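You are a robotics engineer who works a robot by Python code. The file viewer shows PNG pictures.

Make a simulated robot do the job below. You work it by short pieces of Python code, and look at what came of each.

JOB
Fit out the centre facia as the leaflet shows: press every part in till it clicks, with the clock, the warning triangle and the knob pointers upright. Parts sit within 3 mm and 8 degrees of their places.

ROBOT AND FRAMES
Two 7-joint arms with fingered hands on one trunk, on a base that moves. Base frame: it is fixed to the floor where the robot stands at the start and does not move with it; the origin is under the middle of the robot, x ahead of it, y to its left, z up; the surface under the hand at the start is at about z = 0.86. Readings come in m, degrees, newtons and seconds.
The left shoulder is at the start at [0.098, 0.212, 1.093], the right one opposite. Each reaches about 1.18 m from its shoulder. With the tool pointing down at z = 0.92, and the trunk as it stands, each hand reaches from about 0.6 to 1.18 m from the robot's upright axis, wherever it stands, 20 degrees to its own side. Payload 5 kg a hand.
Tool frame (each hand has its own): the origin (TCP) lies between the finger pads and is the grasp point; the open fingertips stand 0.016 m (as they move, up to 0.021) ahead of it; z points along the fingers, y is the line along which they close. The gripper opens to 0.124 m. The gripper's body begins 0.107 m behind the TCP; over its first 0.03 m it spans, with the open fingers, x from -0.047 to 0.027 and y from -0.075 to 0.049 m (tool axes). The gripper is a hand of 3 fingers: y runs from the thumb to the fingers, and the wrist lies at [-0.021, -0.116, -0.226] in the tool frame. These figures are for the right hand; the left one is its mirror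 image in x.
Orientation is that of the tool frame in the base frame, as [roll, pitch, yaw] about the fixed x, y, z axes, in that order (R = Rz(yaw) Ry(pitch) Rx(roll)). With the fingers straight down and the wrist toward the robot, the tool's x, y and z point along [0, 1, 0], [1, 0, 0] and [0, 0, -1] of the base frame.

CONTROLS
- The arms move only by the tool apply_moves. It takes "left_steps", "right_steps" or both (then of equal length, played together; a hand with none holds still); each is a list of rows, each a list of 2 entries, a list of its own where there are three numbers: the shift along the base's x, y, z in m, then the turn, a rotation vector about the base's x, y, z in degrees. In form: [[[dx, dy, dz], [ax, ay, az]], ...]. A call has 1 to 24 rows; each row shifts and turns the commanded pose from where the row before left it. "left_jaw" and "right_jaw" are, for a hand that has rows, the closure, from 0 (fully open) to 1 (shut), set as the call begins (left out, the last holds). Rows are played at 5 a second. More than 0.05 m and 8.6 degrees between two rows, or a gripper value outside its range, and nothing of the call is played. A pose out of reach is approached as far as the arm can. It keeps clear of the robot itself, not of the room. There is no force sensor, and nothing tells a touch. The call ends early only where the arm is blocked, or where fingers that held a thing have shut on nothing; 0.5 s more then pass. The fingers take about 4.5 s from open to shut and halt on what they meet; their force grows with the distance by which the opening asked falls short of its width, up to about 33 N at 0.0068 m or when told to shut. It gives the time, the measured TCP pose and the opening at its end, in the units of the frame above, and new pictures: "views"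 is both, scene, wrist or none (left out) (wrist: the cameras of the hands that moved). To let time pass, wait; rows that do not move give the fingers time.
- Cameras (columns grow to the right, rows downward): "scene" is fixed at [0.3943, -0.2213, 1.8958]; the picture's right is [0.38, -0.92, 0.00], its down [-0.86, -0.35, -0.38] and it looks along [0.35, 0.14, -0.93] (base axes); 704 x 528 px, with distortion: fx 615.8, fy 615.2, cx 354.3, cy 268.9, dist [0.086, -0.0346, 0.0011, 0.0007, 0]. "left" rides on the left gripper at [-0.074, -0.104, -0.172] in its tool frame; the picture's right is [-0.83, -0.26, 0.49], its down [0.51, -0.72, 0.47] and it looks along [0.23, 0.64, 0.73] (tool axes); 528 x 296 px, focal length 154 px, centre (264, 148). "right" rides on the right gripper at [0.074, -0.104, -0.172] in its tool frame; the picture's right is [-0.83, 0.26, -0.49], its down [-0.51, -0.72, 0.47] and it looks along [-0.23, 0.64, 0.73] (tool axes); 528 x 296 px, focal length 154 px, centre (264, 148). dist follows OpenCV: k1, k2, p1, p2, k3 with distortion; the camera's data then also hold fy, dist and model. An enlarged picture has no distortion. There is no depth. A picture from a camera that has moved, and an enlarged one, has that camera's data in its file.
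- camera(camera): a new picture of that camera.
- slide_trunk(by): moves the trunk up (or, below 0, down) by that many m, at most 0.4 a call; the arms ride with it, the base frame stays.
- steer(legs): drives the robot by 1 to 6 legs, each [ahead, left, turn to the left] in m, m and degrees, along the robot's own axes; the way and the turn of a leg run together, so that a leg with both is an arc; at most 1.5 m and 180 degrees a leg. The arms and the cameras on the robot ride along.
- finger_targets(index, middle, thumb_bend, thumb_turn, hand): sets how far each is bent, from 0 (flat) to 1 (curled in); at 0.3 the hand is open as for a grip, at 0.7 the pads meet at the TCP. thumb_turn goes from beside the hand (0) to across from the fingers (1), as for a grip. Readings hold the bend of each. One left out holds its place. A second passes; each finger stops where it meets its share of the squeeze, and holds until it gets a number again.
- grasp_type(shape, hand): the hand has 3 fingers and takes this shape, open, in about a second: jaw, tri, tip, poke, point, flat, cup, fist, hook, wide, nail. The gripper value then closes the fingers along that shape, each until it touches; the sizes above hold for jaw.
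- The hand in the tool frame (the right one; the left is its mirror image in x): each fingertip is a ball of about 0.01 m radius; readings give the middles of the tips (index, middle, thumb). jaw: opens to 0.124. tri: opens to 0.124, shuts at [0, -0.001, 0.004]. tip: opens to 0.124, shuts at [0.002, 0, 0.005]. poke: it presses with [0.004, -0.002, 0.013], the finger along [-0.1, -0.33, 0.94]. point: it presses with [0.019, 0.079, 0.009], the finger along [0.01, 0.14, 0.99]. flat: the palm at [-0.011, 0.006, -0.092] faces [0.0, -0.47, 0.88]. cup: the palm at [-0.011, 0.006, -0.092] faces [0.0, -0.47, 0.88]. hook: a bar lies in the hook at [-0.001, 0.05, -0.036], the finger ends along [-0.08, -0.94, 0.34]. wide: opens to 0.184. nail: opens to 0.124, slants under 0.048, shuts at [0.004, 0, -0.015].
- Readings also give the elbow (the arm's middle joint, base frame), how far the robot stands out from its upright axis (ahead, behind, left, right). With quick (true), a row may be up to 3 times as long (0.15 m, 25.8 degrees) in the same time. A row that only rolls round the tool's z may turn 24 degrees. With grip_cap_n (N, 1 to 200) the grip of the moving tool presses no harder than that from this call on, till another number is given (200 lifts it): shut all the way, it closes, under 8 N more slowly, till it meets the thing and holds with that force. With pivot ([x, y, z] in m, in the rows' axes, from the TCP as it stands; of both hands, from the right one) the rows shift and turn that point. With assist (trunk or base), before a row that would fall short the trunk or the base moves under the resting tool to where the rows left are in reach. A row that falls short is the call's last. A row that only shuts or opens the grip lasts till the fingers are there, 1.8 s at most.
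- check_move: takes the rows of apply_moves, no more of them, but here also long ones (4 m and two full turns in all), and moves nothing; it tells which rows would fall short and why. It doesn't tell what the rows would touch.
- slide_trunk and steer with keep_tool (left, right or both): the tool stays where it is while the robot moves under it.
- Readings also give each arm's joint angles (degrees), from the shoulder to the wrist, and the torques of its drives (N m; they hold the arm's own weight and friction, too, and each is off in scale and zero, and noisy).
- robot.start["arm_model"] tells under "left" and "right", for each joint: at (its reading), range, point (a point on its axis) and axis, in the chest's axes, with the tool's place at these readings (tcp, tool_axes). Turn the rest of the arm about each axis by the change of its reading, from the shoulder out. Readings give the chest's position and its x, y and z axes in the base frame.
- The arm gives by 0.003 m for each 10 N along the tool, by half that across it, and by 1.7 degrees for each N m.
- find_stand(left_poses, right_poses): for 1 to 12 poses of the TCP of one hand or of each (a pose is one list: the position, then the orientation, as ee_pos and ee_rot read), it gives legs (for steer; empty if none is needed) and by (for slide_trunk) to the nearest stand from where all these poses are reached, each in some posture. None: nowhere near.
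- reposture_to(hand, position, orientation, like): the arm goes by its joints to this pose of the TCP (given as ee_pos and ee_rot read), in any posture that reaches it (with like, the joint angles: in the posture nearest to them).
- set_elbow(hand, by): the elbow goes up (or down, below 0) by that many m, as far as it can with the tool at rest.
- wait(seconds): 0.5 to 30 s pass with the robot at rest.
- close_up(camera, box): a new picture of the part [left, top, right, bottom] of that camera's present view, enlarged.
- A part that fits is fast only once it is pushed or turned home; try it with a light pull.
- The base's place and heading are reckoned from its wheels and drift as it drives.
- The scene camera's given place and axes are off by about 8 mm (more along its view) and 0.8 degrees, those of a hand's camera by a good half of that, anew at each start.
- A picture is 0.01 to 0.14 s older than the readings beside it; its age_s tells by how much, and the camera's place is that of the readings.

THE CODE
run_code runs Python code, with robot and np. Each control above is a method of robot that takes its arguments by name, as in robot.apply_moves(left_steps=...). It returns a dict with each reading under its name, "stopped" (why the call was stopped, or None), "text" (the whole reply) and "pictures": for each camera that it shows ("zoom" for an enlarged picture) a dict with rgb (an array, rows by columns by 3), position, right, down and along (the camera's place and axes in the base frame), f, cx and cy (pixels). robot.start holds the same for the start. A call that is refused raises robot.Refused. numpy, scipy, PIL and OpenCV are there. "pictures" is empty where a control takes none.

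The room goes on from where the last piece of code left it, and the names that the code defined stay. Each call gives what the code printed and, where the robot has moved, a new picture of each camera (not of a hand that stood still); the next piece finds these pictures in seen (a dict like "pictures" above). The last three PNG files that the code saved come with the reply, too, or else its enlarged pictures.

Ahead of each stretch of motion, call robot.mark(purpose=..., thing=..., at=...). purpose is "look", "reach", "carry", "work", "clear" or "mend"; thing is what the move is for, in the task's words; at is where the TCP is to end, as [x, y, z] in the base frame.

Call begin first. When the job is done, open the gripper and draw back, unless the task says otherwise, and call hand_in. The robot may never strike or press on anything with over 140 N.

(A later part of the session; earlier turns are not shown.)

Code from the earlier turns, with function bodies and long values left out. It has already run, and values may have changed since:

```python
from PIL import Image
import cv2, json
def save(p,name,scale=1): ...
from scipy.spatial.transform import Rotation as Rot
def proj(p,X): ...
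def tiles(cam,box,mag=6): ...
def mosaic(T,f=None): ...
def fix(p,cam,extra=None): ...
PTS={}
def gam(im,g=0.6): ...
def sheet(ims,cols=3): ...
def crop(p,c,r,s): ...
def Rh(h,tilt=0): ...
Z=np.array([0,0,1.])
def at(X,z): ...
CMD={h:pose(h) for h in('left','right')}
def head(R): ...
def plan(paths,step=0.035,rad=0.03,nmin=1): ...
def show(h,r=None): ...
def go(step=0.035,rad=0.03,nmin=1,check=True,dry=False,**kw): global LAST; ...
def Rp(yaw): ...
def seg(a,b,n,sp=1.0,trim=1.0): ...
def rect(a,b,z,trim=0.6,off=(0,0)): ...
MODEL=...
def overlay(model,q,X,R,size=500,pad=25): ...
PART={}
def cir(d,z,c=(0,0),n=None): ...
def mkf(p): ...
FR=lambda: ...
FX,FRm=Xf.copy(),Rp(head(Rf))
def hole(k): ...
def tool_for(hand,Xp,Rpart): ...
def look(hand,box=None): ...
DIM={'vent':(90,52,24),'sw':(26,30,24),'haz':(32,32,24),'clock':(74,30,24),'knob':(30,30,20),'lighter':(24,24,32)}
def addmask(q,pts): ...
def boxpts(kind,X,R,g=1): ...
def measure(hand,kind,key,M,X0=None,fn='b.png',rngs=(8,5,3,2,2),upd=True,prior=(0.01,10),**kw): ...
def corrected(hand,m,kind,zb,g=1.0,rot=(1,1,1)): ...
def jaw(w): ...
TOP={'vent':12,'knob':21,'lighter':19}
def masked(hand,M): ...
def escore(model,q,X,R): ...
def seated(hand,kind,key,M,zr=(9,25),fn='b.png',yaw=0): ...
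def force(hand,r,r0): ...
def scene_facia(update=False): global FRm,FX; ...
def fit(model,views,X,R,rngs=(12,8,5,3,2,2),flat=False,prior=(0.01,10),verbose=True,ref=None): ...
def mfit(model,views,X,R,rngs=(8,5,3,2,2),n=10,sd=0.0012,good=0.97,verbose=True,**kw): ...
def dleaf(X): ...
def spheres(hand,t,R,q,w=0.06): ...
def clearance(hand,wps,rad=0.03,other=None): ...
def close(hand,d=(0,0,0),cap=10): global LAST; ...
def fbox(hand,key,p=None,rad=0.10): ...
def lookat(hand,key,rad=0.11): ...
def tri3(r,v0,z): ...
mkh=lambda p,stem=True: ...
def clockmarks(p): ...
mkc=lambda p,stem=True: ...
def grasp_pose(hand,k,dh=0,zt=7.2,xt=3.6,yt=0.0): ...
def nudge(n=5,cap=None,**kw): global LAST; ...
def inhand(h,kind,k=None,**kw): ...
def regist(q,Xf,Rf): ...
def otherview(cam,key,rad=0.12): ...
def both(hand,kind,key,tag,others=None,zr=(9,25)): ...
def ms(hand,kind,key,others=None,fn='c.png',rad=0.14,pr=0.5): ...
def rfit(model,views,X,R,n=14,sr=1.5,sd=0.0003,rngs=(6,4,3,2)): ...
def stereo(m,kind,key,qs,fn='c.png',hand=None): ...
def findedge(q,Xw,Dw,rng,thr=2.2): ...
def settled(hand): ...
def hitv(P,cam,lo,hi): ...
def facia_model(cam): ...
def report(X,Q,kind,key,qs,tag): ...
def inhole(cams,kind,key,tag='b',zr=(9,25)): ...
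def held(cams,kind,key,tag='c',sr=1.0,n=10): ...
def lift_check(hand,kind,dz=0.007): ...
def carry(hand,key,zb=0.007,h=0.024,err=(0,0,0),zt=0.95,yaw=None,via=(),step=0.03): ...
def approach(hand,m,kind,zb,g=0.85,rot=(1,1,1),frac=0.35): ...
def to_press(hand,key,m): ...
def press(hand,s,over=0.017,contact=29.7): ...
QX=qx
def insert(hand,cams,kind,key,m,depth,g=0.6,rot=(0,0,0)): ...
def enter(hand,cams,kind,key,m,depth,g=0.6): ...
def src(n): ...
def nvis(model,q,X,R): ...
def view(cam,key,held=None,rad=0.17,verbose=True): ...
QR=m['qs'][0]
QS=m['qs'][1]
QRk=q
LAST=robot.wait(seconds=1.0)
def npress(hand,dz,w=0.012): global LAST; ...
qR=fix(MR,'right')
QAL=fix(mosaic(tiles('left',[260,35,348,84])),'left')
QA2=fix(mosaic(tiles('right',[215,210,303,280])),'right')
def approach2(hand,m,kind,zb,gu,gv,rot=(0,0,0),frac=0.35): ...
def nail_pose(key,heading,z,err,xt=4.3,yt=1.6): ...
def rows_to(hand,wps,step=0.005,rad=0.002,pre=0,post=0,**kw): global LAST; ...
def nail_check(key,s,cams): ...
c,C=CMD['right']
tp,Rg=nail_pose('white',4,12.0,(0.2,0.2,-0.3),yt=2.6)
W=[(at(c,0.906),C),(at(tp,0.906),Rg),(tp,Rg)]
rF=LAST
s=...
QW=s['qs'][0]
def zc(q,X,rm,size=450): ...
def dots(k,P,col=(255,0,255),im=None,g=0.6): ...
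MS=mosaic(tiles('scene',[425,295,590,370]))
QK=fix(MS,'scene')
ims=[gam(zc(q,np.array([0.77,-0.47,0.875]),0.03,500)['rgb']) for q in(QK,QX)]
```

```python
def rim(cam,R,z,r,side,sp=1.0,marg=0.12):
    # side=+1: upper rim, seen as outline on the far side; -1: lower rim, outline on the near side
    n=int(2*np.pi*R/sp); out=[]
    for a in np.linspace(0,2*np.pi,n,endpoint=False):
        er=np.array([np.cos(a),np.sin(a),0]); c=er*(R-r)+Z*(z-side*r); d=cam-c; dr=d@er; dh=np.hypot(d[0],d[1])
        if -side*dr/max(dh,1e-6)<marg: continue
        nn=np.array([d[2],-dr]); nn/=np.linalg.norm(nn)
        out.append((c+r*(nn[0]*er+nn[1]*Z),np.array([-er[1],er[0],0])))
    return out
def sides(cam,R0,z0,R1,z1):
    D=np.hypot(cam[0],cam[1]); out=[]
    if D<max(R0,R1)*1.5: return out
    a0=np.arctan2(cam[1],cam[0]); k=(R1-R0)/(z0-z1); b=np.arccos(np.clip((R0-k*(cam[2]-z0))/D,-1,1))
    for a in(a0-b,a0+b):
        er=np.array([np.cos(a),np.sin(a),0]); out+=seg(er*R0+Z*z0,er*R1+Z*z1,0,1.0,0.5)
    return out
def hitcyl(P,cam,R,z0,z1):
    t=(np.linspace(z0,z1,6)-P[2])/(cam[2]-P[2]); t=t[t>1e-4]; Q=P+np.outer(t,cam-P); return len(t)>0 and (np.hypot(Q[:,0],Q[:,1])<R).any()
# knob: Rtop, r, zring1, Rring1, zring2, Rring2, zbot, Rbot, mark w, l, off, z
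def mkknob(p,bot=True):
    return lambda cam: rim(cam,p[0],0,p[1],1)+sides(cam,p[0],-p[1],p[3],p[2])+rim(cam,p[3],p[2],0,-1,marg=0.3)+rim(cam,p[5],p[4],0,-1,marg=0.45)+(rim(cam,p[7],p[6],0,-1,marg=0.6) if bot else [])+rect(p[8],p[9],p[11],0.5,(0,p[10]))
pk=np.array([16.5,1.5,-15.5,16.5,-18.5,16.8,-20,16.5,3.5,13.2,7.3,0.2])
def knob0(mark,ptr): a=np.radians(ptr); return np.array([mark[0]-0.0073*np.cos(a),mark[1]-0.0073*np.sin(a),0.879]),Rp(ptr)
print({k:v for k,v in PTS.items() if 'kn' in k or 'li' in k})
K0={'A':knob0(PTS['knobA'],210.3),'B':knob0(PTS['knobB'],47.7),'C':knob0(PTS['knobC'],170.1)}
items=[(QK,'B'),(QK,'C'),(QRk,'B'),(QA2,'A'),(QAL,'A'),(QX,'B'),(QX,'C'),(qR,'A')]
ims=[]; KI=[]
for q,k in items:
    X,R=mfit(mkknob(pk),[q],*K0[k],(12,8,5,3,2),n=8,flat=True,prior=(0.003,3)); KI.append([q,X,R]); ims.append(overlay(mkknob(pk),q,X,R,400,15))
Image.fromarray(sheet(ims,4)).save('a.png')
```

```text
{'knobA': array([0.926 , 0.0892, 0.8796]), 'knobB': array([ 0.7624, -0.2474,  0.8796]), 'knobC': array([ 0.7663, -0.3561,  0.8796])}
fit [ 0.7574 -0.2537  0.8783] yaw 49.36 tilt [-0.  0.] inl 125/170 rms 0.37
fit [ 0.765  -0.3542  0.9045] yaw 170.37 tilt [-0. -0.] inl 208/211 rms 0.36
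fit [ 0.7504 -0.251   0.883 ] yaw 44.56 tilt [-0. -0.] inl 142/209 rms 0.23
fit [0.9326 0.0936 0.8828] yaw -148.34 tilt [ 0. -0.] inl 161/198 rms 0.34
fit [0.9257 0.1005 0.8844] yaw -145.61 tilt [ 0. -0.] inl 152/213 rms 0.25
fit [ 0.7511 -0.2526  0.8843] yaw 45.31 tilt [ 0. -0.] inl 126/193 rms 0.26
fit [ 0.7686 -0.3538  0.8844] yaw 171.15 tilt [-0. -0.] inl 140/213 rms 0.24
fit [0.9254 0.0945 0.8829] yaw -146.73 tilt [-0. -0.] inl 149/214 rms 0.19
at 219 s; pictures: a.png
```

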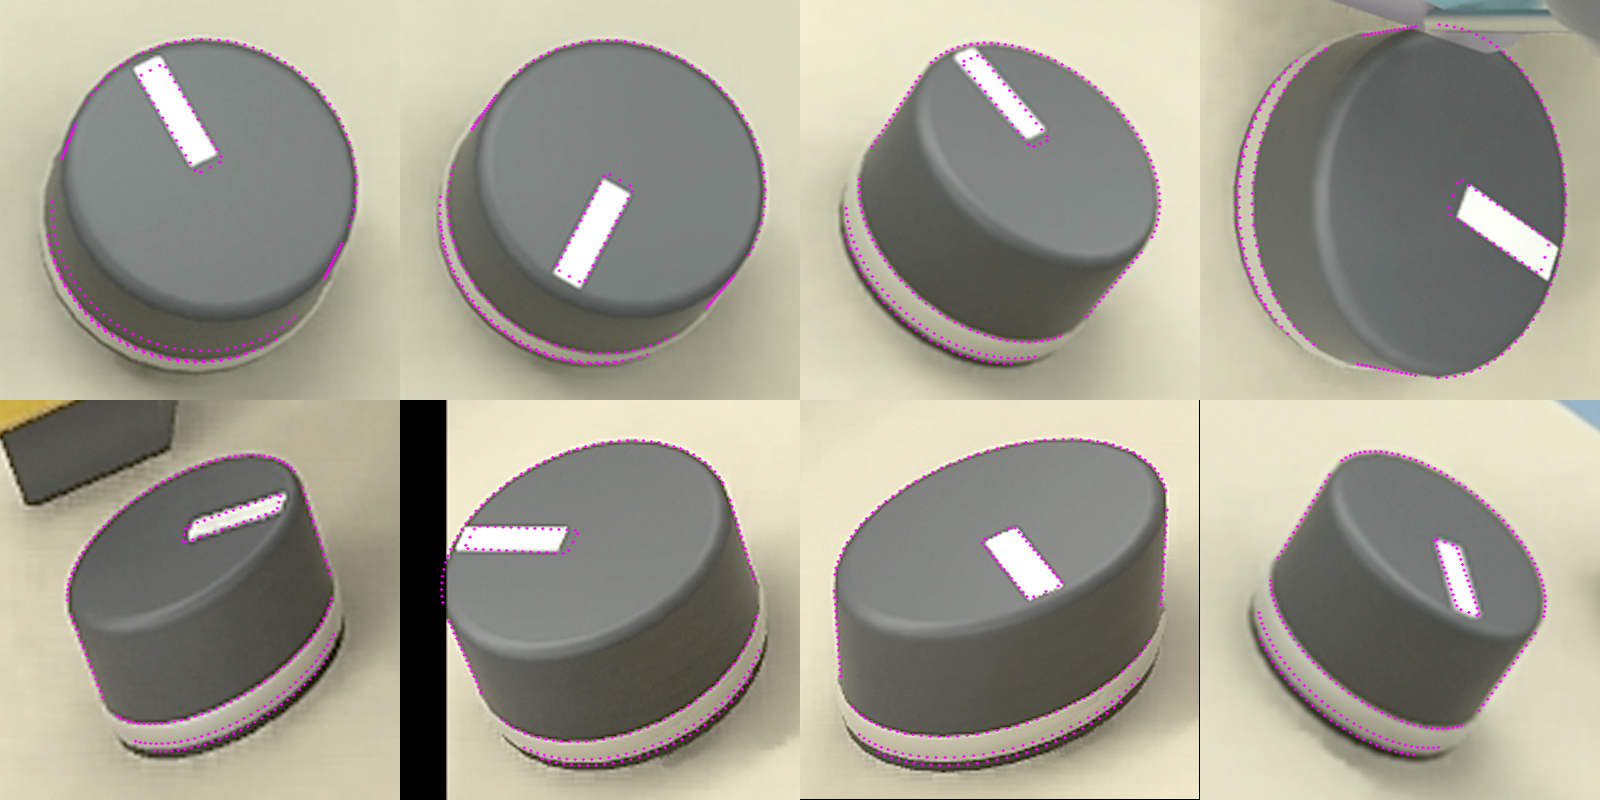

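```python
def joint(mk,p,KI,ref,free,rngs=(4,3,2,2),sp=0.002,sq=None):
    p=np.array(p,float); p00=p.copy()
    for rng in rngs:
        A=[];b=[]; n=len(KI); nf=len(free)
        for i,(q,X,R) in enumerate(KI):
            cam=(q['position']-X)@R*1e3; E=mk(p)(cam); P=np.array([e[0] for e in E])/1e3; T=np.array([e[1] for e in E])
            m,nn,ok=findedge(q,X+P@R.T,T@R.T,rng); u0=proj(q,X+P@R.T); r=((u0-m)*nn).sum(1); J=np.zeros((len(P),nf+4*n))
            for j,f in enumerate(free):
                p2=p.copy(); p2[f]+=1e-4; E2=mk(p2)(cam)
                if len(E2)!=len(E): p2[f]-=2e-4; E2=mk(p2)(cam)
                if len(E2)==len(E): J[:,j]=((proj(q,X+np.array([e[0] for e in E2])@R.T/1e3)-u0)*nn).sum(1)/(p2[f]-p[f])
            for k in range(3): J[:,nf+4*i+k]=((proj(q,X+np.eye(3)[k]*1e-6+P@R.T)-u0)*nn).sum(1)/1e-3
            J[:,nf+4*i+3]=((proj(q,X+P@(Rot.from_rotvec(Z*np.radians(1e-3)).as_matrix()@R).T)-u0)*nn).sum(1)/1e-3
            w=ok/np.sqrt(1+(r/max(.4,rng/5))**2); A.append(J*w[:,None]); b.append(-r*w)
            for k in range(3): a=np.zeros(nf+4*n); a[nf+4*i+k]=0.5/(sp*1e3); A.append(a[None]); b.append([(ref[i][k]-X[k])/sp*0.5])
            a=np.zeros(nf+4*n); a[nf+4*i+3]=0.05; A.append(a[None]); b.append([0])
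        for j,f in enumerate(free): a=np.zeros(nf+4*n); a[j]=0.3; A.append(a[None]); b.append([(p00[f]-p[f])*0.3])
        x=np.linalg.lstsq(np.concatenate(A),np.concatenate(b),rcond=None)[0]; p[free]+=x[:nf]
        for i,it in enumerate(KI): it[1]=it[1]+x[nf+4*i:nf+4*i+3]/1e3; it[2]=Rot.from_rotvec(Z*np.radians(x[nf+4*i+3])).as_matrix()@it[2]
        print(p.round(2))
    return p
pk=np.array([17.,1.5,-16,17,-20.3,17.3,-22,17,3.6,13.4,8.6,0.2])+1e-3*np.arange(12)*0.37
def knob0(mark,ptr): a=np.radians(ptr); return np.array([mark[0]-0.0086*np.cos(a),mark[1]-0.0086*np.sin(a),0.880]),Rp(ptr)
K0={'A':knob0(PTS['knobA'],210.3),'B':knob0(PTS['knobB'],47.7),'C':knob0(PTS['knobC'],170.1)}
KI=[]
for q,k in items:
    X,R=mfit(mkknob(pk),[q],*K0[k],(12,8,5,3,2),n=12,flat=True,prior=(0.001,3)); KI.append([q,X,R])
pk=joint(mkknob,pk,KI,[K0[k][0] for q,k in items],list(range(1,12)))
ims=[]
for it in KI:
    it[1:]=fit(mkknob(pk),[it[0]],it[1],it[2],(2,2),flat=True,prior=(0.001,3)); ims.append(overlay(mkknob(pk),*it,400,15))
Image.fromarray(sheet(ims,4)).save('a.png')
```

```text
fit [ 0.7562 -0.2536  0.8798] yaw 46.33 tilt [ 0. -0.] inl 202/218 rms 0.31
fit [ 0.7743 -0.3574  0.8796] yaw 170.47 tilt [ 0. -0.] inl 196/219 rms 0.29
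fit [ 0.757  -0.2543  0.8771] yaw 45.03 tilt [ 0. -0.] inl 180/218 rms 0.25
fit [0.9311 0.0911 0.8779] yaw -148.44 tilt [ 0. -0.] inl 151/207 rms 0.38
fit [0.936  0.0933 0.8776] yaw -146.38 tilt [ 0. -0.] inl 216/219 rms 0.32
fit [ 0.7578 -0.2535  0.878 ] yaw 45.68 tilt [ 0. -0.] inl 156/200 rms 0.25
fit [ 0.776  -0.358   0.8779] yaw 170.97 tilt [ 0. -0.] inl 171/216 rms 0.28
fit [0.9366 0.0943 0.8775] yaw -147.12 tilt [ 0. -0.] inl 196/219 rms 0.29
[ 17.     1.98 -16.14  17.1  -19.75  17.65 -22.09  17.06   3.49  13.28   8.52   0.4 ]
[ 17.     2.04 -16.15  17.11 -19.7   17.69 -22.1   17.07   3.48  13.28   8.52   0.42]
[ 17.     2.07 -16.16  17.11 -19.67  17.73 -22.09  17.08   3.47  13.27   8.52   0.42]
[ 17.     2.07 -16.16  17.11 -19.65  17.75 -22.08  17.09   3.47  13.28   8.52   0.42]
fit [ 0.7565 -0.2536  0.8795] yaw 47.39 tilt [0. 0.] inl 214/219 rms 0.24
fit [ 0.7746 -0.3575  0.8793] yaw 170.08 tilt [ 0. -0.] inl 214/219 rms 0.27
fit [ 0.7568 -0.2542  0.8776] yaw 48.11 tilt [-0. -0.] inl 213/218 rms 0.20
fit [0.931 0.091 0.878] yaw -149.49 tilt [0. 0.] inl 187/209 rms 0.27
fit [0.9362 0.0931 0.8776] yaw -149.41 tilt [-0. -0.] inl 221/221 rms 0.16
fit [ 0.7578 -0.2535  0.8783] yaw 47.96 tilt [-0.  0.] inl 196/202 rms 0.21
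fit [ 0.7758 -0.3578  0.8784] yaw 169.89 tilt [-0. -0.] inl 215/218 rms 0.18
fit [0.9367 0.0943 0.8776] yaw -149.29 tilt [-0. -0.] inl 219/219 rms 0.17
at 219 s; pictures: a.png
```

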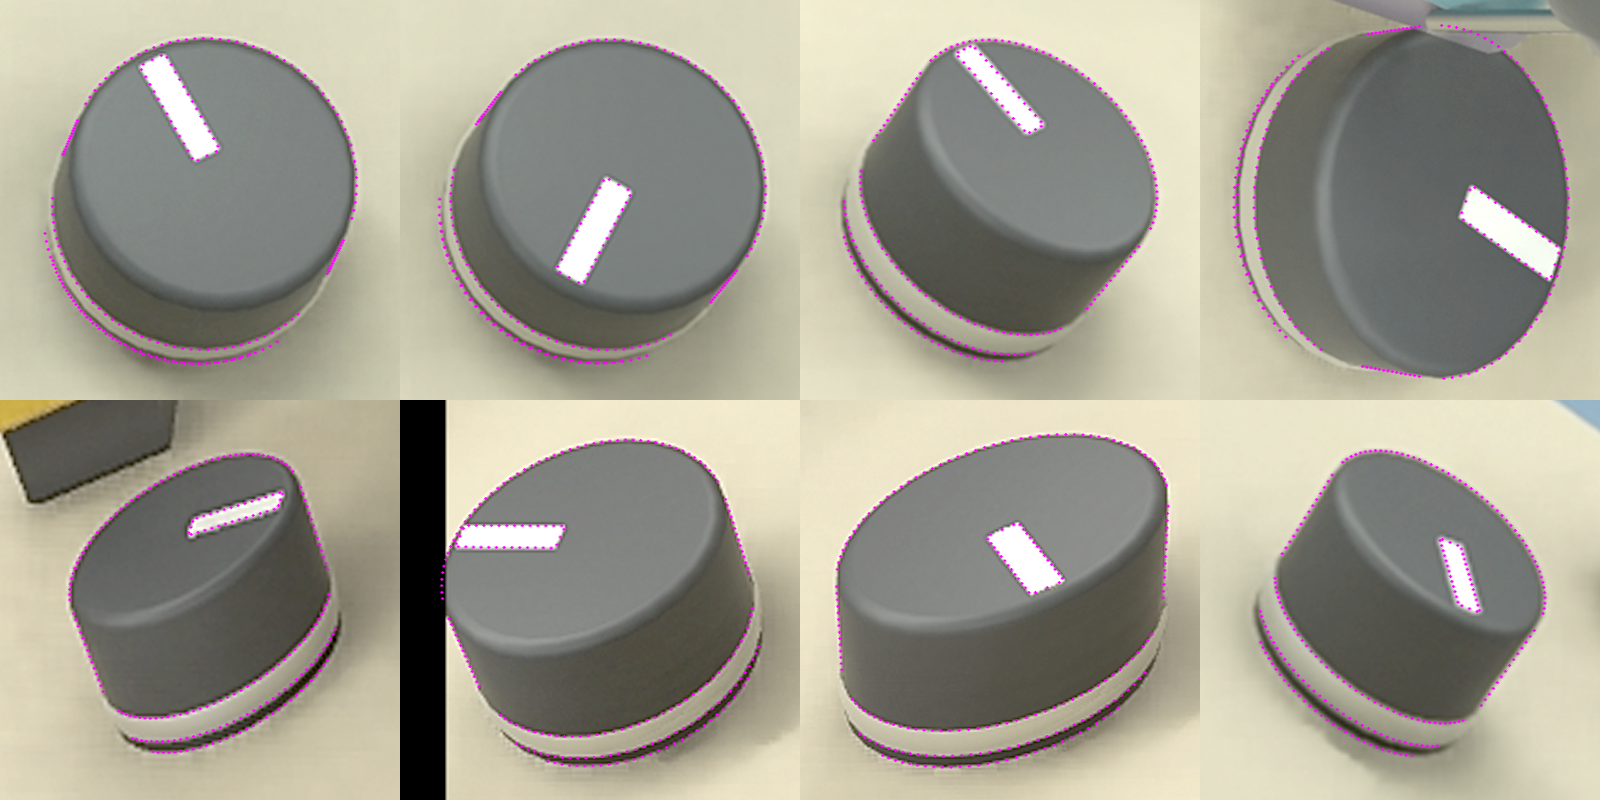

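```python
sel=[2,4,5,6,7]; KJ=[KI[i] for i in sel]
pk[4:6]=[-20.2,17.4]; pk=joint(mkknob,pk,KJ,[K0[items[i][1]][0] for i in sel],[4,5],(2,2))
MODEL['knob']=mkknob(pk); MODEL['knob_cap']=mkknob(pk,False); DIM['knob']=DIM['knob_cap']=(35,35,22); TOP['knob']=24
PART['knobB']=(at(KI[0][1],0.8803),KI[0][2]); PART['knobC']=(at(KI[1][1],0.8803),KI[1][2]); PART['knobA']=(np.array([0.9334,0.0935,0.8803]),Rp(-149.5))
# lighter: Rtop,r, z1(body meets flange), R1, zf1,Rf, zf2, Rs, H, rs
def mklit(p,stem=True):
    def f(cam):
        E=rim(cam,p[0],0,p[1],1)+sides(cam,p[0],-p[1],p[3],p[2])+rim(cam,p[5],p[6],0,-1)
        E+=[e for e in rim(cam,p[5],p[4],0,1) if not hitcyl(e[0],cam,p[0]+.6,p[2],0)]
        if stem: E+=[e for e in rim(cam,p[7],p[8],p[9],-1)+sides(cam,p[7],p[6],p[7],p[8]+1) if not hitcyl(e[0],cam,p[5]+.7,p[6],p[4])]
        return E
    return f
pl=np.array([11,2,-15,11.01,-16,14,-18.5,10.2,-32,0.5])+1e-3*np.arange(10)*.37
L0=np.array([0.7705,-0.4675,0.8905])
X,R=mfit(mklit(pl),[QK,QX],L0,Rp(0),(14,9,6,4,3,2),n=12,flat=True,prior=(0.003,1)); LI=[[QK,X,R],[QX,X,R]]
pl=joint(mklit,pl,LI,[X,X],[0,1,3,4,5,6,7,8],(8,6,4,3,2,2),sp=0.0004)
X,R=fit(mklit(pl),[QK,QX],X,R,(4,3,2),flat=True,prior=(0.003,1))
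Image.fromarray(sheet([overlay(mklit(pl),*it,600,15) for it in LI],2)).save('a.png'); print(LI[0][1],LI[1][1])
```

```text
[ 17.     2.07 -16.16  17.11 -20.18  17.18 -22.08  17.09   3.47  13.28   8.52   0.42]
[ 17.     2.07 -16.16  17.11 -20.18  17.17 -22.08  17.09   3.47  13.28   8.52   0.42]
fit [ 0.7726 -0.4651  0.8915] yaw 0.31 tilt [-0. -0.] inl 101/173 rms 0.37
[ 11.03   2.   -15.    10.86 -14.39  13.56 -17.21  10.34 -30.74   0.5 ]
[ 11.02   2.46 -15.    10.77 -14.17  13.4  -17.24  10.47 -30.63   0.5 ]
[ 11.05   2.62 -15.    10.72 -14.2   13.4  -17.29  10.47 -30.69   0.5 ]
[ 11.05   2.65 -15.    10.7  -14.21  13.4  -17.3   10.47 -30.7    0.5 ]
[ 11.05   2.66 -15.    10.69 -14.23  13.4  -17.3   10.47 -30.71   0.5 ]
[ 11.05   2.67 -15.    10.69 -14.23  13.4  -17.3   10.47 -30.71   0.5 ]
fit [ 0.7737 -0.4654  0.8895] yaw 0.31 tilt [-0. -0.] inl 201/268 rms 0.38
[ 0.7726 -0.4651  0.8917] [ 0.7729 -0.4645  0.8902]
at 219 s; pictures: a.png
```

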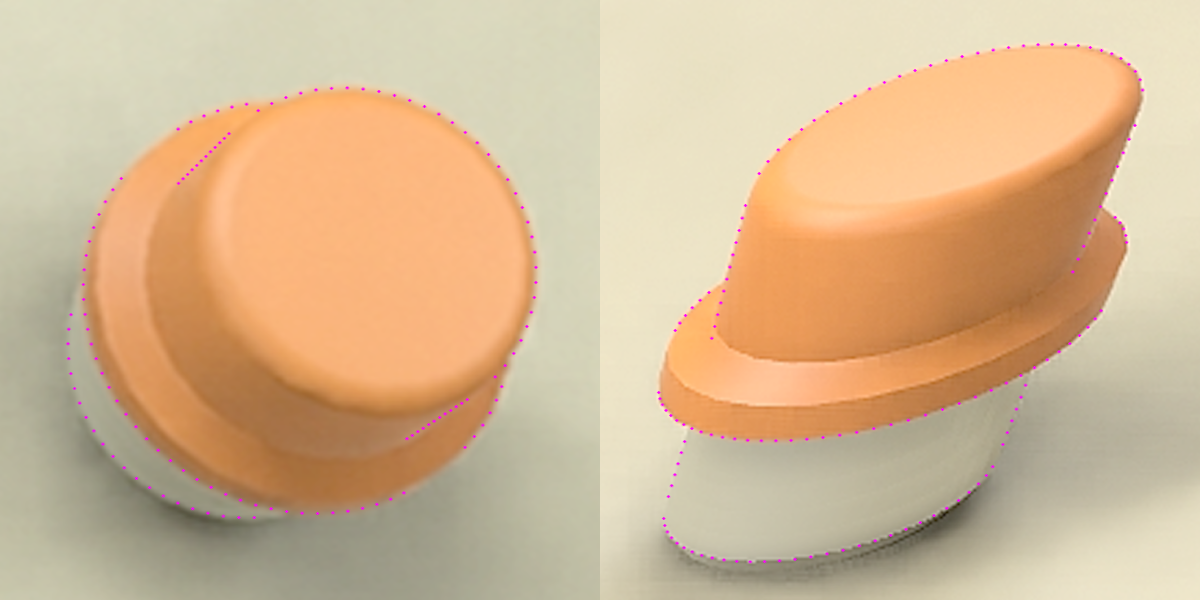

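```python
MODEL['lighter']=mklit(pl); MODEL['lighter_cap']=mklit(pl,False); DIM['lighter']=DIM['lighter_cap']=(27,27,31); TOP['lighter']=18
PART['lighter']=(np.array([0.7728,-0.4651,0.890]),Rp(0))
GL,RL=grasp_pose('right','lighter',0,zt=4.5,xt=3.75,yt=1.0)
for h in(-25,-35,-45):
    GA,RA=grasp_pose('left','knobA',h+149.5,zt=1.0,xt=3.75,yt=0.8)
    WL=[(np.array([0.90,0.16,0.95]),RA),(at(GA,0.935),RA),(at(GA,0.905),RA)]
    print(h,GA); clearance('left',WL); go(left=WL,dry=True)
print(GL)
```

```text
-25 [0.9311 0.0904 0.8824]
clearance leaflet (np.float64(0.062), 5, 578) other arm (np.float64(0.184), (9, 5), 599) end q [ 133.   35.  -97.   83. -100.   54. -152.] e 0.0000
CHECK: every row is in reach
left fingertips at the last pose, as now bent (base frame): [[0.958, 0.065, 0.902], [0.97, 0.087, 0.902], [0.897, 0.103, 0.903]]
-35 [0.9306 0.0909 0.8824]
clearance leaflet (np.float64(0.061), 5, 557) other arm (np.float64(0.203), (9, 5), 599) end q [ 131.   35.  -95.   80.  -92.   53. -168.] e 0.0000
CHECK: every row is in reach
left fingertips at the last pose, as now bent (base frame): [[0.953, 0.062, 0.902], [0.968, 0.081, 0.902], [0.9, 0.109, 0.903]]
-45 [0.9302 0.0914 0.8824]
clearance leaflet (np.float64(0.059), 5, 557) other arm (np.float64(0.225), (9, 5), 599) end q [ 124.   35.  -82.   77.  -91.   59. -172.] e 0.0623
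CHECK: left hand would fall short: row 7, 8, 9, 10 (row 7: joint 7 at its end (1 is at the shoulder); short by 0.015 m and 1.0 degrees; another posture of the arm reaches the last pose; with assist the robot looks for a place from which the rows are in reach)
left fingertips at the last pose, as now bent (base frame): [[0.948, 0.058, 0.902], [0.966, 0.075, 0.902], [0.903, 0.115, 0.903]]
[ 0.7718 -0.4614  0.8956]
at 219 s; pictures: scene
```

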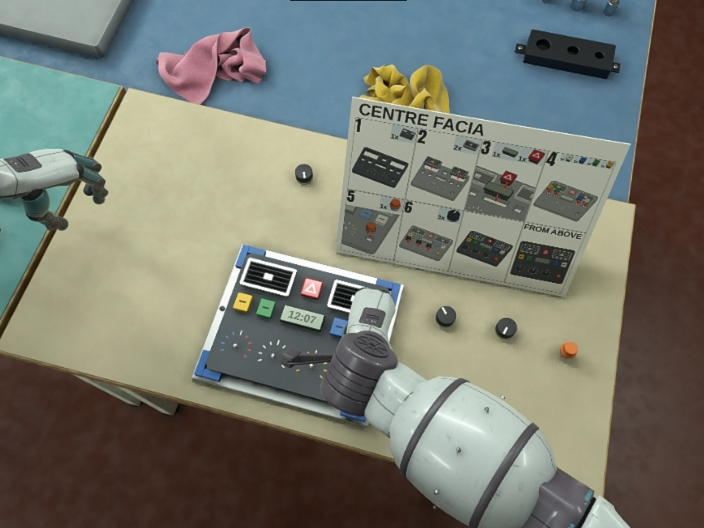

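```python
c,C=CMD['right']
GL,RL=grasp_pose('right','lighter',-10,zt=4.5,xt=3.75,yt=1.0)
GA,RA=grasp_pose('left','knobA',-32+149.5,zt=1.0,xt=3.75,yt=0.8)
W1=[(at(c,0.925),C),(np.array([0.672,-0.16,0.942]),Rh(3))]
W2=[(at(GL,0.945),RL),(at(GL,0.917),RL)]
WL=[(np.array([0.90,0.15,0.945]),RA),(at(GA,0.93),RA),(at(GA,0.906),RA)]
t_=robot.check_move(**plan({'right':W1+W2},0.035,0.02,1))['text']; assert 'every row' in t_; clearance('right',W1+W2)
robot.mark(purpose='reach',thing='lighter plug',at=GL.tolist())
rows_to('right',W1,step=0.025,rad=0.015,pre=2,right_jaw=jaw(0.03))
LAST=robot.grasp_type(shape='jaw',hand='right'); show('right')
go(right=W2,left=WL,step=0.03,rad=0.02,right_jaw=jaw(0.034),left_jaw=jaw(0.046),grip_cap_n=200)
mR=inhand('right','lighter','lighter',flat=True); mL=inhand('left','knob','knobA',flat=True)
```

```text
clearance leaflet (np.float64(0.06), 0, 599) other arm (np.float64(0.378), (9, 9), 20) end q [ 138.   74.  -98.  106. -112.   65. -133.] e 0.0000
right t 221.3 pos [ 0.673  -0.1588  0.945 ] head 2.9 err mm [1.  1.2 3. ] deg [ 0.2   0.01 -0.1 ] open 0.0306 stopped None
   tips [[5.2, 25.9, -13.8], [-11.9, -4.2, -57.0], [3.1, -26.3, -15.3]] bend [0.71, 0.93, 0.5, 1.0]
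   q [150.7, 55.8, -107.9, 128.2, -112.9, 71.1, -105.2] tau [23.17, -14.0, 16.59, -3.0, -1.36, -0.14, 0.46]
right t 222.2 pos [ 0.6721 -0.1612  0.9437] head 2.9 err mm [ 0.1 -1.2  1.7] deg [ 0.2   0.01 -0.1 ] open 0.1159 stopped None
   tips [[8.0, 71.0, 5.0], [-14.9, 63.6, 5.3], [0.9, -71.7, 3.1]] bend [0.31, 0.35, 0.23, 0.99]
   q [150.8, 55.8, -108.0, 128.3, -112.9, 71.2, -105.2] tau [23.24, -13.13, 17.03, -3.52, -1.35, -0.3, 0.49]
left t 226.0 pos [0.9277 0.092  0.9079] head -31.8 err mm [-3.   1.3  1.9] deg [-0.08  0.05  0.2 ] open 0.0452 stopped None
   tips [[-8.0, 33.1, 4.4], [16.5, 32.7, 4.8], [0.9, -34.2, 4.1]] bend [0.55, 0.55, 0.56, 1.0]
   q [136.1, 34.9, -101.9, 81.1, -91.0, 49.7, -162.6] tau [39.04, -0.49, 11.34, -0.76, -0.09, -0.88, -0.09]
right t 226.0 pos [ 0.7727 -0.461   0.9186] head -9.9 err mm [0.2 0.2 1.6] deg [0.02 0.1  0.1 ] open 0.0352 stopped None
   tips [[7.5, 27.4, 5.1], [-15.4, 27.4, 4.9], [-0.1, -27.6, 2.7]] bend [0.59, 0.59, 0.59, 1.0]
   q [148.0, 73.3, -110.7, 105.7, -110.3, 62.3, -132.0] tau [21.18, -20.19, 19.19, -2.09, -1.0, -0.68, 0.46]
right settled [ 0.7715 -0.4598  0.9171] err mm [-0.9  1.4  0.1] deg [0.03 0.32 0.18]
fit [ 0.7723 -0.465   0.8904] yaw 3.68 tilt [-0. -0.] inl 81/86 rms 0.18
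 in tool [-4.92  1.79 26.65] slip [-8.69  2.98 34.1 ]
left settled [0.9285 0.0907 0.9062] err mm [-2.3 -0.   0.2] deg [0.04 0.19 0.21]
fit [0.9336 0.0929 0.8779] yaw -149.51 tilt [-0. -0.] inl 178/178 rms 0.15
 in tool [ 4.56  3.33 28.29] slip [-0.78  3.03 21.48]
at 226 s; pictures: scene, right, left, right.png, left.png
```

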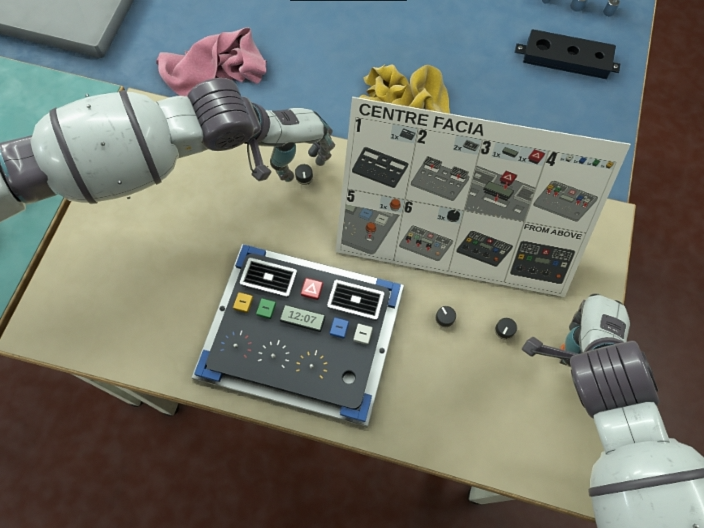

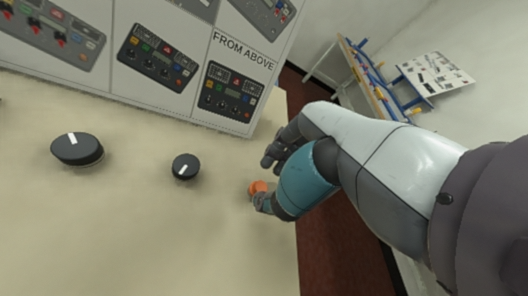

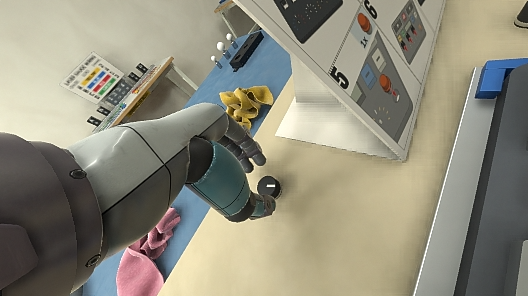

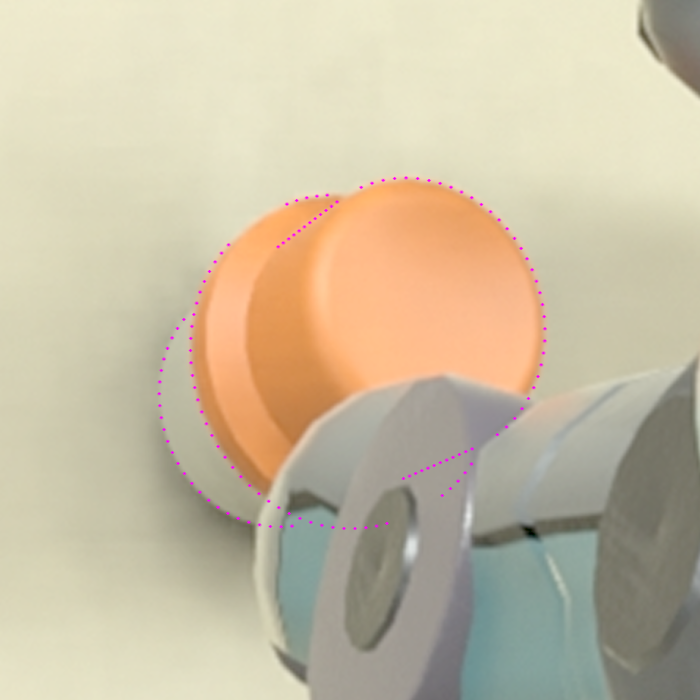

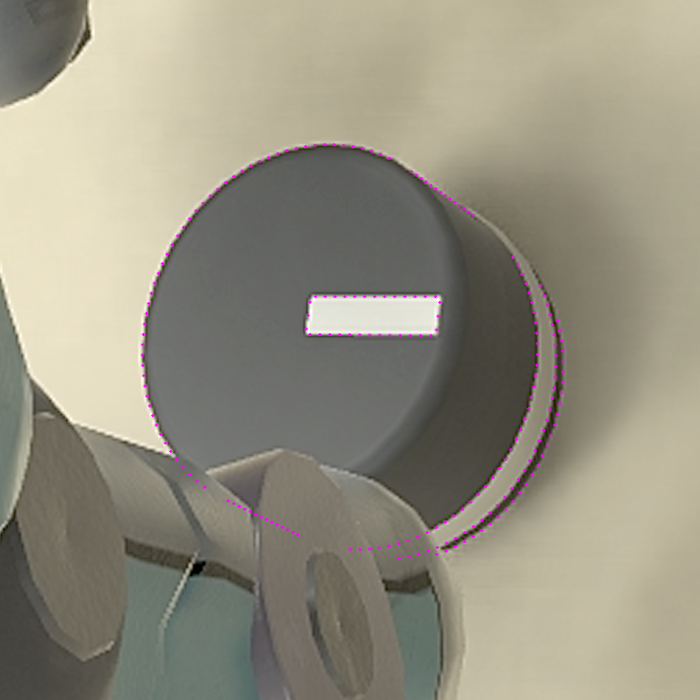

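```python
PART['lighter']=(mR['X'],Rp(0)); PART['knobA']=(mL['X'],mL['Q'])
QBC=fix(mosaic(tiles('right',[40,120,215,195])),'right')
def down(hand,d):
    c,C=CMD[hand]; tp=c+C@np.array(d)/1e3; return [(at(tp,c[2]-0.006),C),(tp,C)]
go(right=down('right',(-0.8,0.3,21.8)),left=down('left',(0.2,1.0,26.0)),step=0.009,rad=0.002,check=False)
mR=inhand('right','lighter','lighter',flat=True); mL=inhand('left','knob','knobA',flat=True)
```

```text
left t 227.3 pos [0.9296 0.0892 0.8816] head -31.8 err mm [-2.1 -1.2  1.6] deg [-0.08  0.05  0.2 ] open 0.0452 stopped None
   tips [[-8.0, 33.1, 4.4], [16.5, 32.7, 4.8], [0.9, -34.2, 4.1]] bend [0.55, 0.55, 0.56, 1.0]
   q [134.4, 34.8, -102.3, 81.0, -92.5, 48.1, -162.0] tau [38.66, 0.58, 11.68, -0.57, -0.05, -0.97, 0.02]
right t 227.3 pos [ 0.771  -0.4626  0.8938] head -10.0 err mm [-1.6 -0.5 -1.4] deg [ 0.02  0.1  -0.  ] open 0.0352 stopped None
   tips [[7.5, 27.4, 5.1], [-15.4, 27.4, 4.9], [-0.1, -27.6, 2.7]] bend [0.59, 0.59, 0.59, 1.0]
   q [145.9, 73.6, -111.0, 105.9, -112.0, 60.4, -131.0] tau [21.4, -18.64, 19.21, -2.18, -0.99, -0.73, 0.43]
right settled [ 0.7725 -0.4619  0.894 ] err mm [-0.1  0.2 -1.2] deg [0.1  0.21 0.08]
fit [ 0.7738 -0.4652  0.8898] yaw 7.65 tilt [-0. -0.] inl 87/91 rms 0.22
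 in tool [-2.99  1.91  4.24] slip [  1.92   0.12 -22.41]
left settled [0.9305 0.0907 0.8801] err mm [-1.2  0.4  0.1] deg [0.01 0.13 0.29]
fit [0.9344 0.0935 0.8782] yaw -149.21 tilt [-0. -0.] inl 153/155 rms 0.20
 in tool [4.41 1.85 1.91] slip [ -0.15  -1.48 -26.38]
at 227 s; pictures: scene, right, left, right.png, left.png
```

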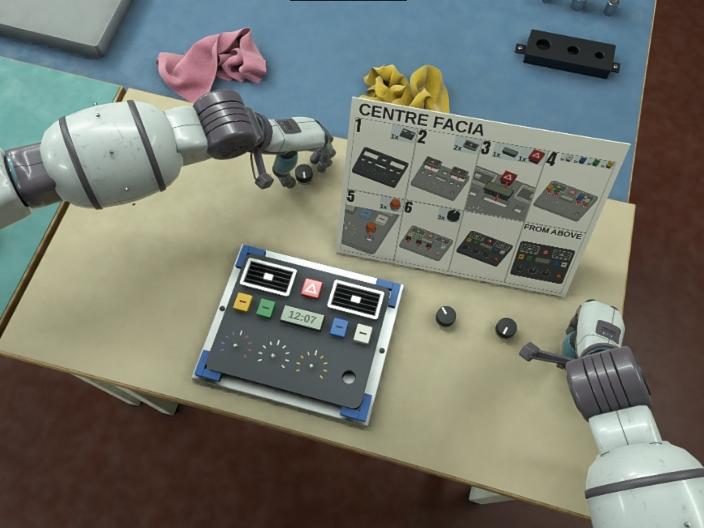

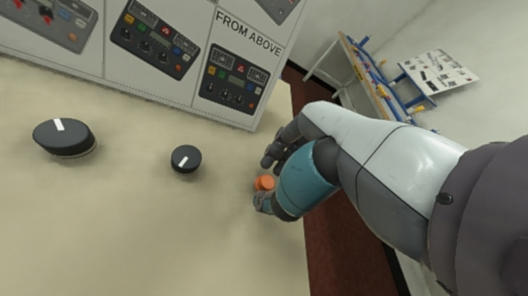

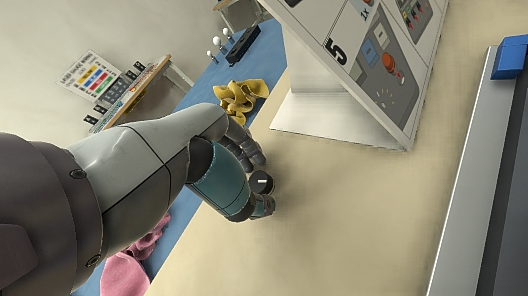

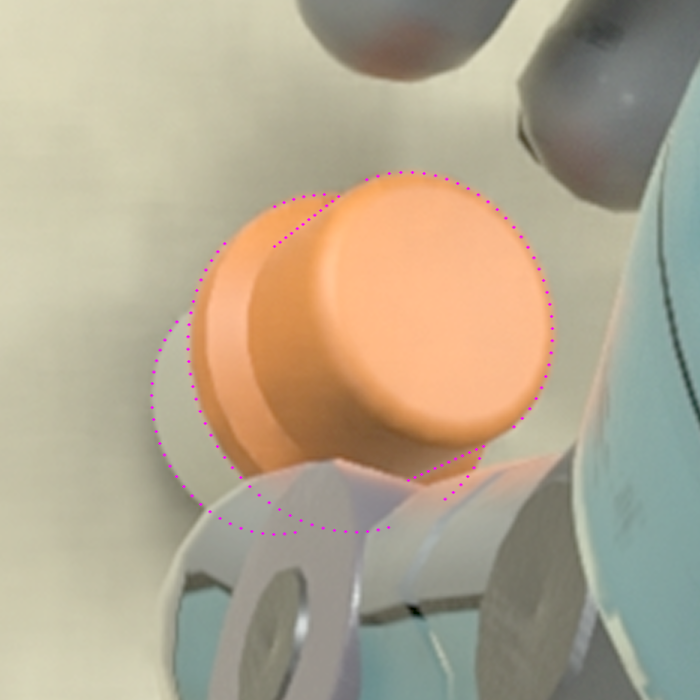

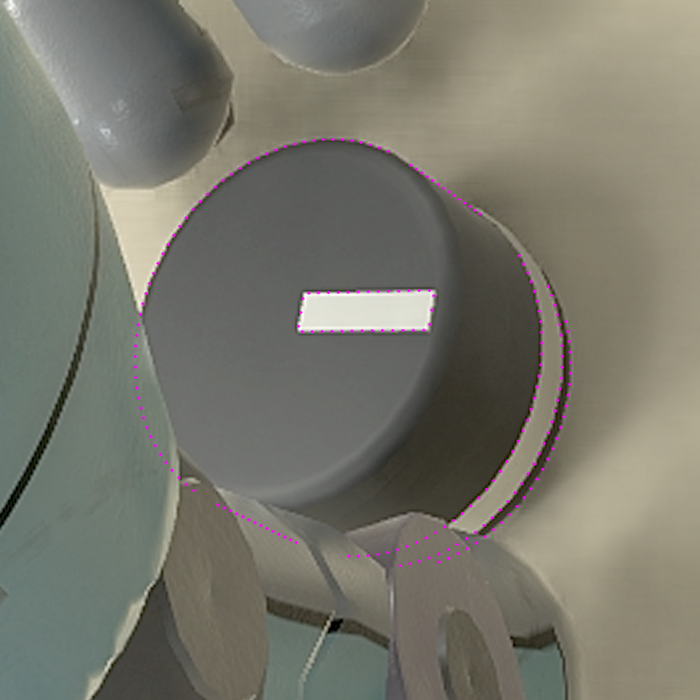

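```python
QLi=mR['q']
nudge(left=(0,0,0),right=(0,0,0),left_jaw=1.0,right_jaw=1.0,cap=10,n=3)
mR=inhand('right','lighter'); mL=inhand('left','knob')
```

```text
left t 229.3 pos [0.9296 0.0893 0.8818] head -31.8 err mm [-2.1 -1.1  1.8] deg [-0.14 -0.03  0.2 ] open 0.024 stopped None
   tips [[-8.8, 22.2, 5.0], [15.7, 21.4, 5.0], [-0.3, -23.8, 4.8]] bend [0.62, 0.62, 0.62, 1.0]
   q [134.4, 34.8, -102.3, 81.0, -92.5, 48.1, -162.0] tau [38.29, -0.59, 11.54, -1.29, 0.01, -0.9, 0.04]
right t 229.3 pos [ 0.771  -0.4625  0.8939] head -10.0 err mm [-1.6 -0.4 -1.3] deg [ 0.02  0.1  -0.  ] open 0.0118 stopped None
   tips [[8.3, 14.3, 4.8], [-16.9, 12.9, 5.7], [0.1, -19.5, 4.4]] bend [0.67, 0.68, 0.65, 1.0]
   q [145.9, 73.6, -111.0, 105.9, -112.0, 60.4, -131.0] tau [21.78, -18.46, 19.31, -1.88, -1.0, -0.56, 0.43]
right settled [ 0.7725 -0.4618  0.8941] err mm [-0.1  0.3 -1.1] deg [0.09 0.2  0.09]
fit [ 0.7749 -0.4656  0.8885] yaw 8.02 tilt [ 0.35 -0.41] inl 62/71 rms 0.27
 in tool [-3.4   3.06  5.59] slip [-0.4   1.15  1.35]
left settled [0.9305 0.0909 0.8804] err mm [-1.2  0.6  0.4] deg [0.01 0.1  0.29]
fit [0.936  0.0928 0.8783] yaw -148.03 tilt [-0.05 -0.22] inl 118/129 rms 0.23
 in tool [4.48 3.64 2.05] slip [0.07 1.79 0.13]
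at 229 s; pictures: scene, right, left, right.png, left.png
```

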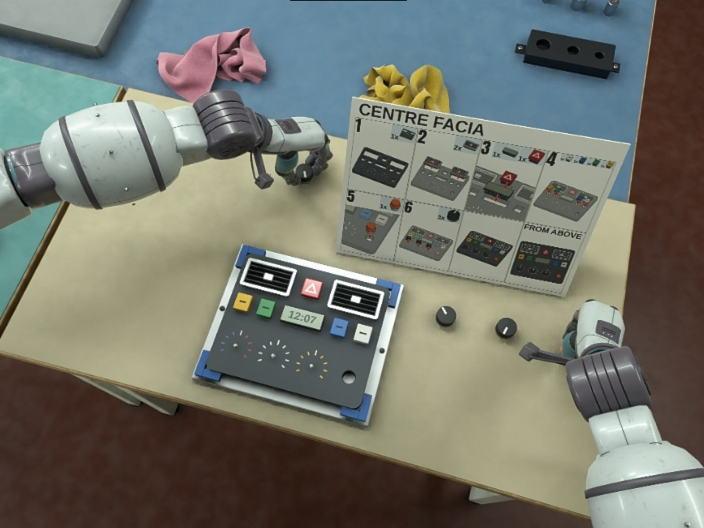

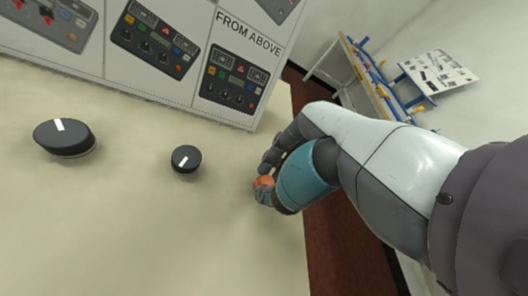

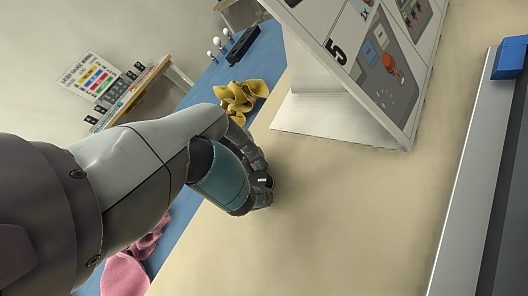

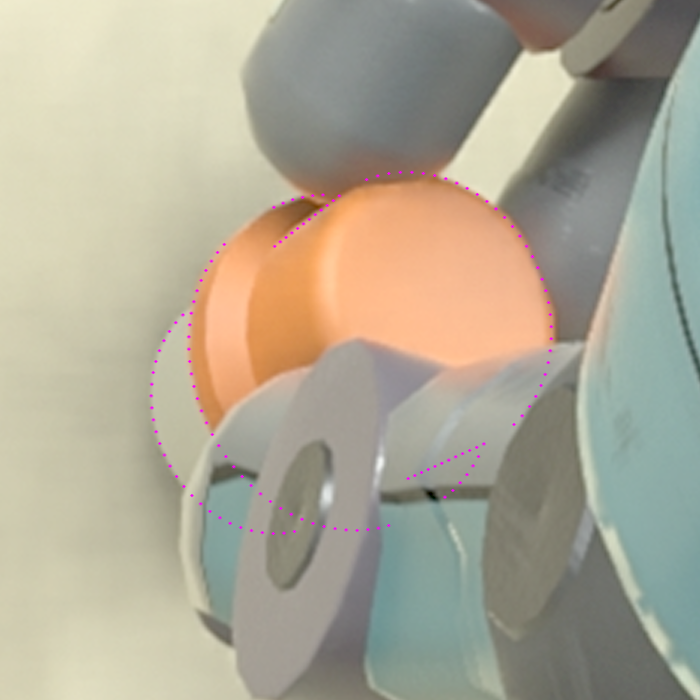

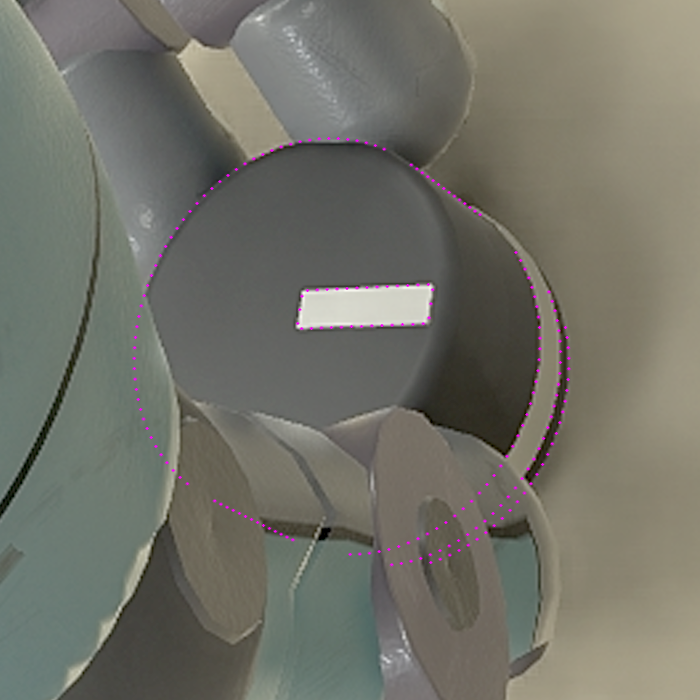

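```python
robot.mark(purpose='carry',thing='lighter plug',at=(hole('lighter')+Z*0.022).tolist())
go(**{h:[(CMD[h][0]+Z*0.007,CMD[h][1])] for h in('left','right')},nmin=2)
mR=inhand('right','lighter'); mL=inhand('left','knob')
def campx(hand,t,R,X):
    s=1 if hand=='left' else -1; pos=t+R@np.array([-0.074*s,-0.104,-0.172]); A=R@np.array([[-0.83,-0.26*s,0.49*s],[0.51*s,-0.72,0.47],[0.23*s,0.64,0.73]]).T
    c=(np.atleast_2d(X)-pos)@A; return (c[:,:2]/c[:,2:]*154+[264,148]).round(0).tolist(),pos.round(3)
tpR,tRR=tool_for('right',hole('lighter')+Z*0.038,Rp(8)); print(tpR,head(tRR))
for p,h in[((0.70,0.14,0.95),-20),((0.66,0.16,0.95),-20),((0.64,0.18,0.95),-10),((0.62,0.16,0.95),0),((0.60,0.14,0.95),10),((0.68,0.12,0.95),-30),((0.64,0.12,0.95),-20)]:
    print(p,h,campx('left',np.array(p),Rh(h),[hole('lighter')+Z*0.02,hole('k3')+Z*0.02,hole('k2')+Z*0.02])); clearance('left',[(at(CMD['left'][0],0.95),CMD['left'][1]),(np.array(p),Rh(h))],other=(tpR,tRR))
```

```text
left t 230.2 pos [0.9305 0.0897 0.889 ] head -31.8 err mm [-1.2 -0.7  2. ] deg [-0.14 -0.03  0.2 ] open 0.0241 stopped None
   tips [[-8.8, 22.2, 5.0], [15.6, 23.4, 5.6], [-0.3, -23.8, 4.8]] bend [0.62, 0.62, 0.62, 1.0]
   q [135.6, 34.6, -103.2, 81.1, -91.5, 48.0, -162.0] tau [39.49, -1.58, 11.93, -0.86, -0.05, -1.01, -0.01]
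right t 230.2 pos [ 0.7742 -0.4625  0.9005] head -10.0 err mm [ 1.6 -0.4 -1.7] deg [ 0.02  0.1  -0.  ] open 0.0126 stopped None
   tips [[8.3, 14.3, 4.8], [-16.9, 12.9, 5.7], [-0.1, -18.6, 3.7]] bend [0.67, 0.68, 0.64, 1.0]
   q [148.2, 73.2, -112.8, 105.7, -111.0, 60.5, -131.2] tau [21.56, -21.25, 19.4, -1.95, -0.94, -0.66, 0.36]
right settled [ 0.773  -0.461   0.9017] err mm [ 0.4  1.1 -0.5] deg [0.01 0.2  0.06]
fit [ 0.7755 -0.4649  0.8961] yaw 9.35 tilt [ 1.76 -0.96] inl 66/70 rms 0.31
 in tool [-3.45  3.15  5.57] slip [-0.06  0.1  -0.02]
left settled [0.9302 0.0898 0.8871] err mm [-1.5 -0.6  0.1] deg [0.15 0.16 0.25]
fit [0.9357 0.0916 0.8851] yaw -148.04 tilt [ 0.17 -0.87] inl 124/130 rms 0.21
 in tool [4.45 3.65 1.96] slip [-0.02  0.   -0.08]
[ 0.5895 -0.1312  0.929 ] -11.25816683965
(0.7, 0.14, 0.95) -20 ([[505.0, 74.0], [474.0, 119.0], [440.0, 169.0]], array([0.577, 0.106, 1.122]))
clearance leaflet (np.float64(0.057), 5, 123) other arm (np.float64(0.104), (9, 9), 599) end q [ 142.   56.  -98.  122. -108.   65. -128.] e 0.0000
(0.66, 0.16, 0.95) -20 ([[466.0, 57.0], [438.0, 96.0], [408.0, 137.0]], array([0.537, 0.126, 1.122]))
clearance leaflet (np.float64(0.057), 5, 103) other arm (np.float64(0.107), (9, 9), 599) end q [ 142.   61.  -97.  128. -108.   66. -127.] e 0.0000
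(0.64, 0.18, 0.95) -10 ([[513.0, 56.0], [468.0, 97.0], [423.0, 137.0]], array([0.525, 0.125, 1.122]))
clearance leaflet (np.float64(0.057), 5, 103) other arm (np.float64(0.103), (9, 9), 578) end q [ 143.   63.  -97.  132. -112.   73. -116.] e 0.0000
(0.62, 0.16, 0.95) 0 ([[531.0, 83.0], [466.0, 122.0], [407.0, 158.0]], array([0.516, 0.086, 1.122]))
clearance leaflet (np.float64(0.057), 5, 103) other arm (np.float64(0.062), (9, 9), 599) end q [ 144.   59.  -97.  135. -114.   81. -101.] e 0.0000
(0.6, 0.14, 0.95) 10 ([[538.0, 113.0], [455.0, 145.0], [387.0, 172.0]], array([0.51 , 0.049, 1.122]))
clearance leaflet (np.float64(0.056), 5, 103) other arm (np.float64(0.025), (9, 9), 599) end q [ 145.   53.  -98.  138. -114.   89.  -86.] e 0.0000
(0.68, 0.12, 0.95) -30 ([[426.0, 70.0], [410.0, 107.0], [391.0, 150.0]], array([0.553, 0.108, 1.122]))
clearance leaflet (np.float64(0.053), 2, 227) other arm (np.float64(0.097), (9, 9), 599) end q [ 141.   56.  -97.  123. -104.   61. -137.] e 0.0000
(0.64, 0.12, 0.95) -20 ([[425.0, 77.0], [398.0, 113.0], [369.0, 152.0]], array([0.517, 0.086, 1.122]))
clearance leaflet (np.float64(0.054), 2, 206) other arm (np.float64(0.065), (9, 9), 599) end q [ 142.   57.  -97.  131. -110.   69. -121.] e 0.0000
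at 230 s; pictures: scene, right, left, right.png, left.png
```

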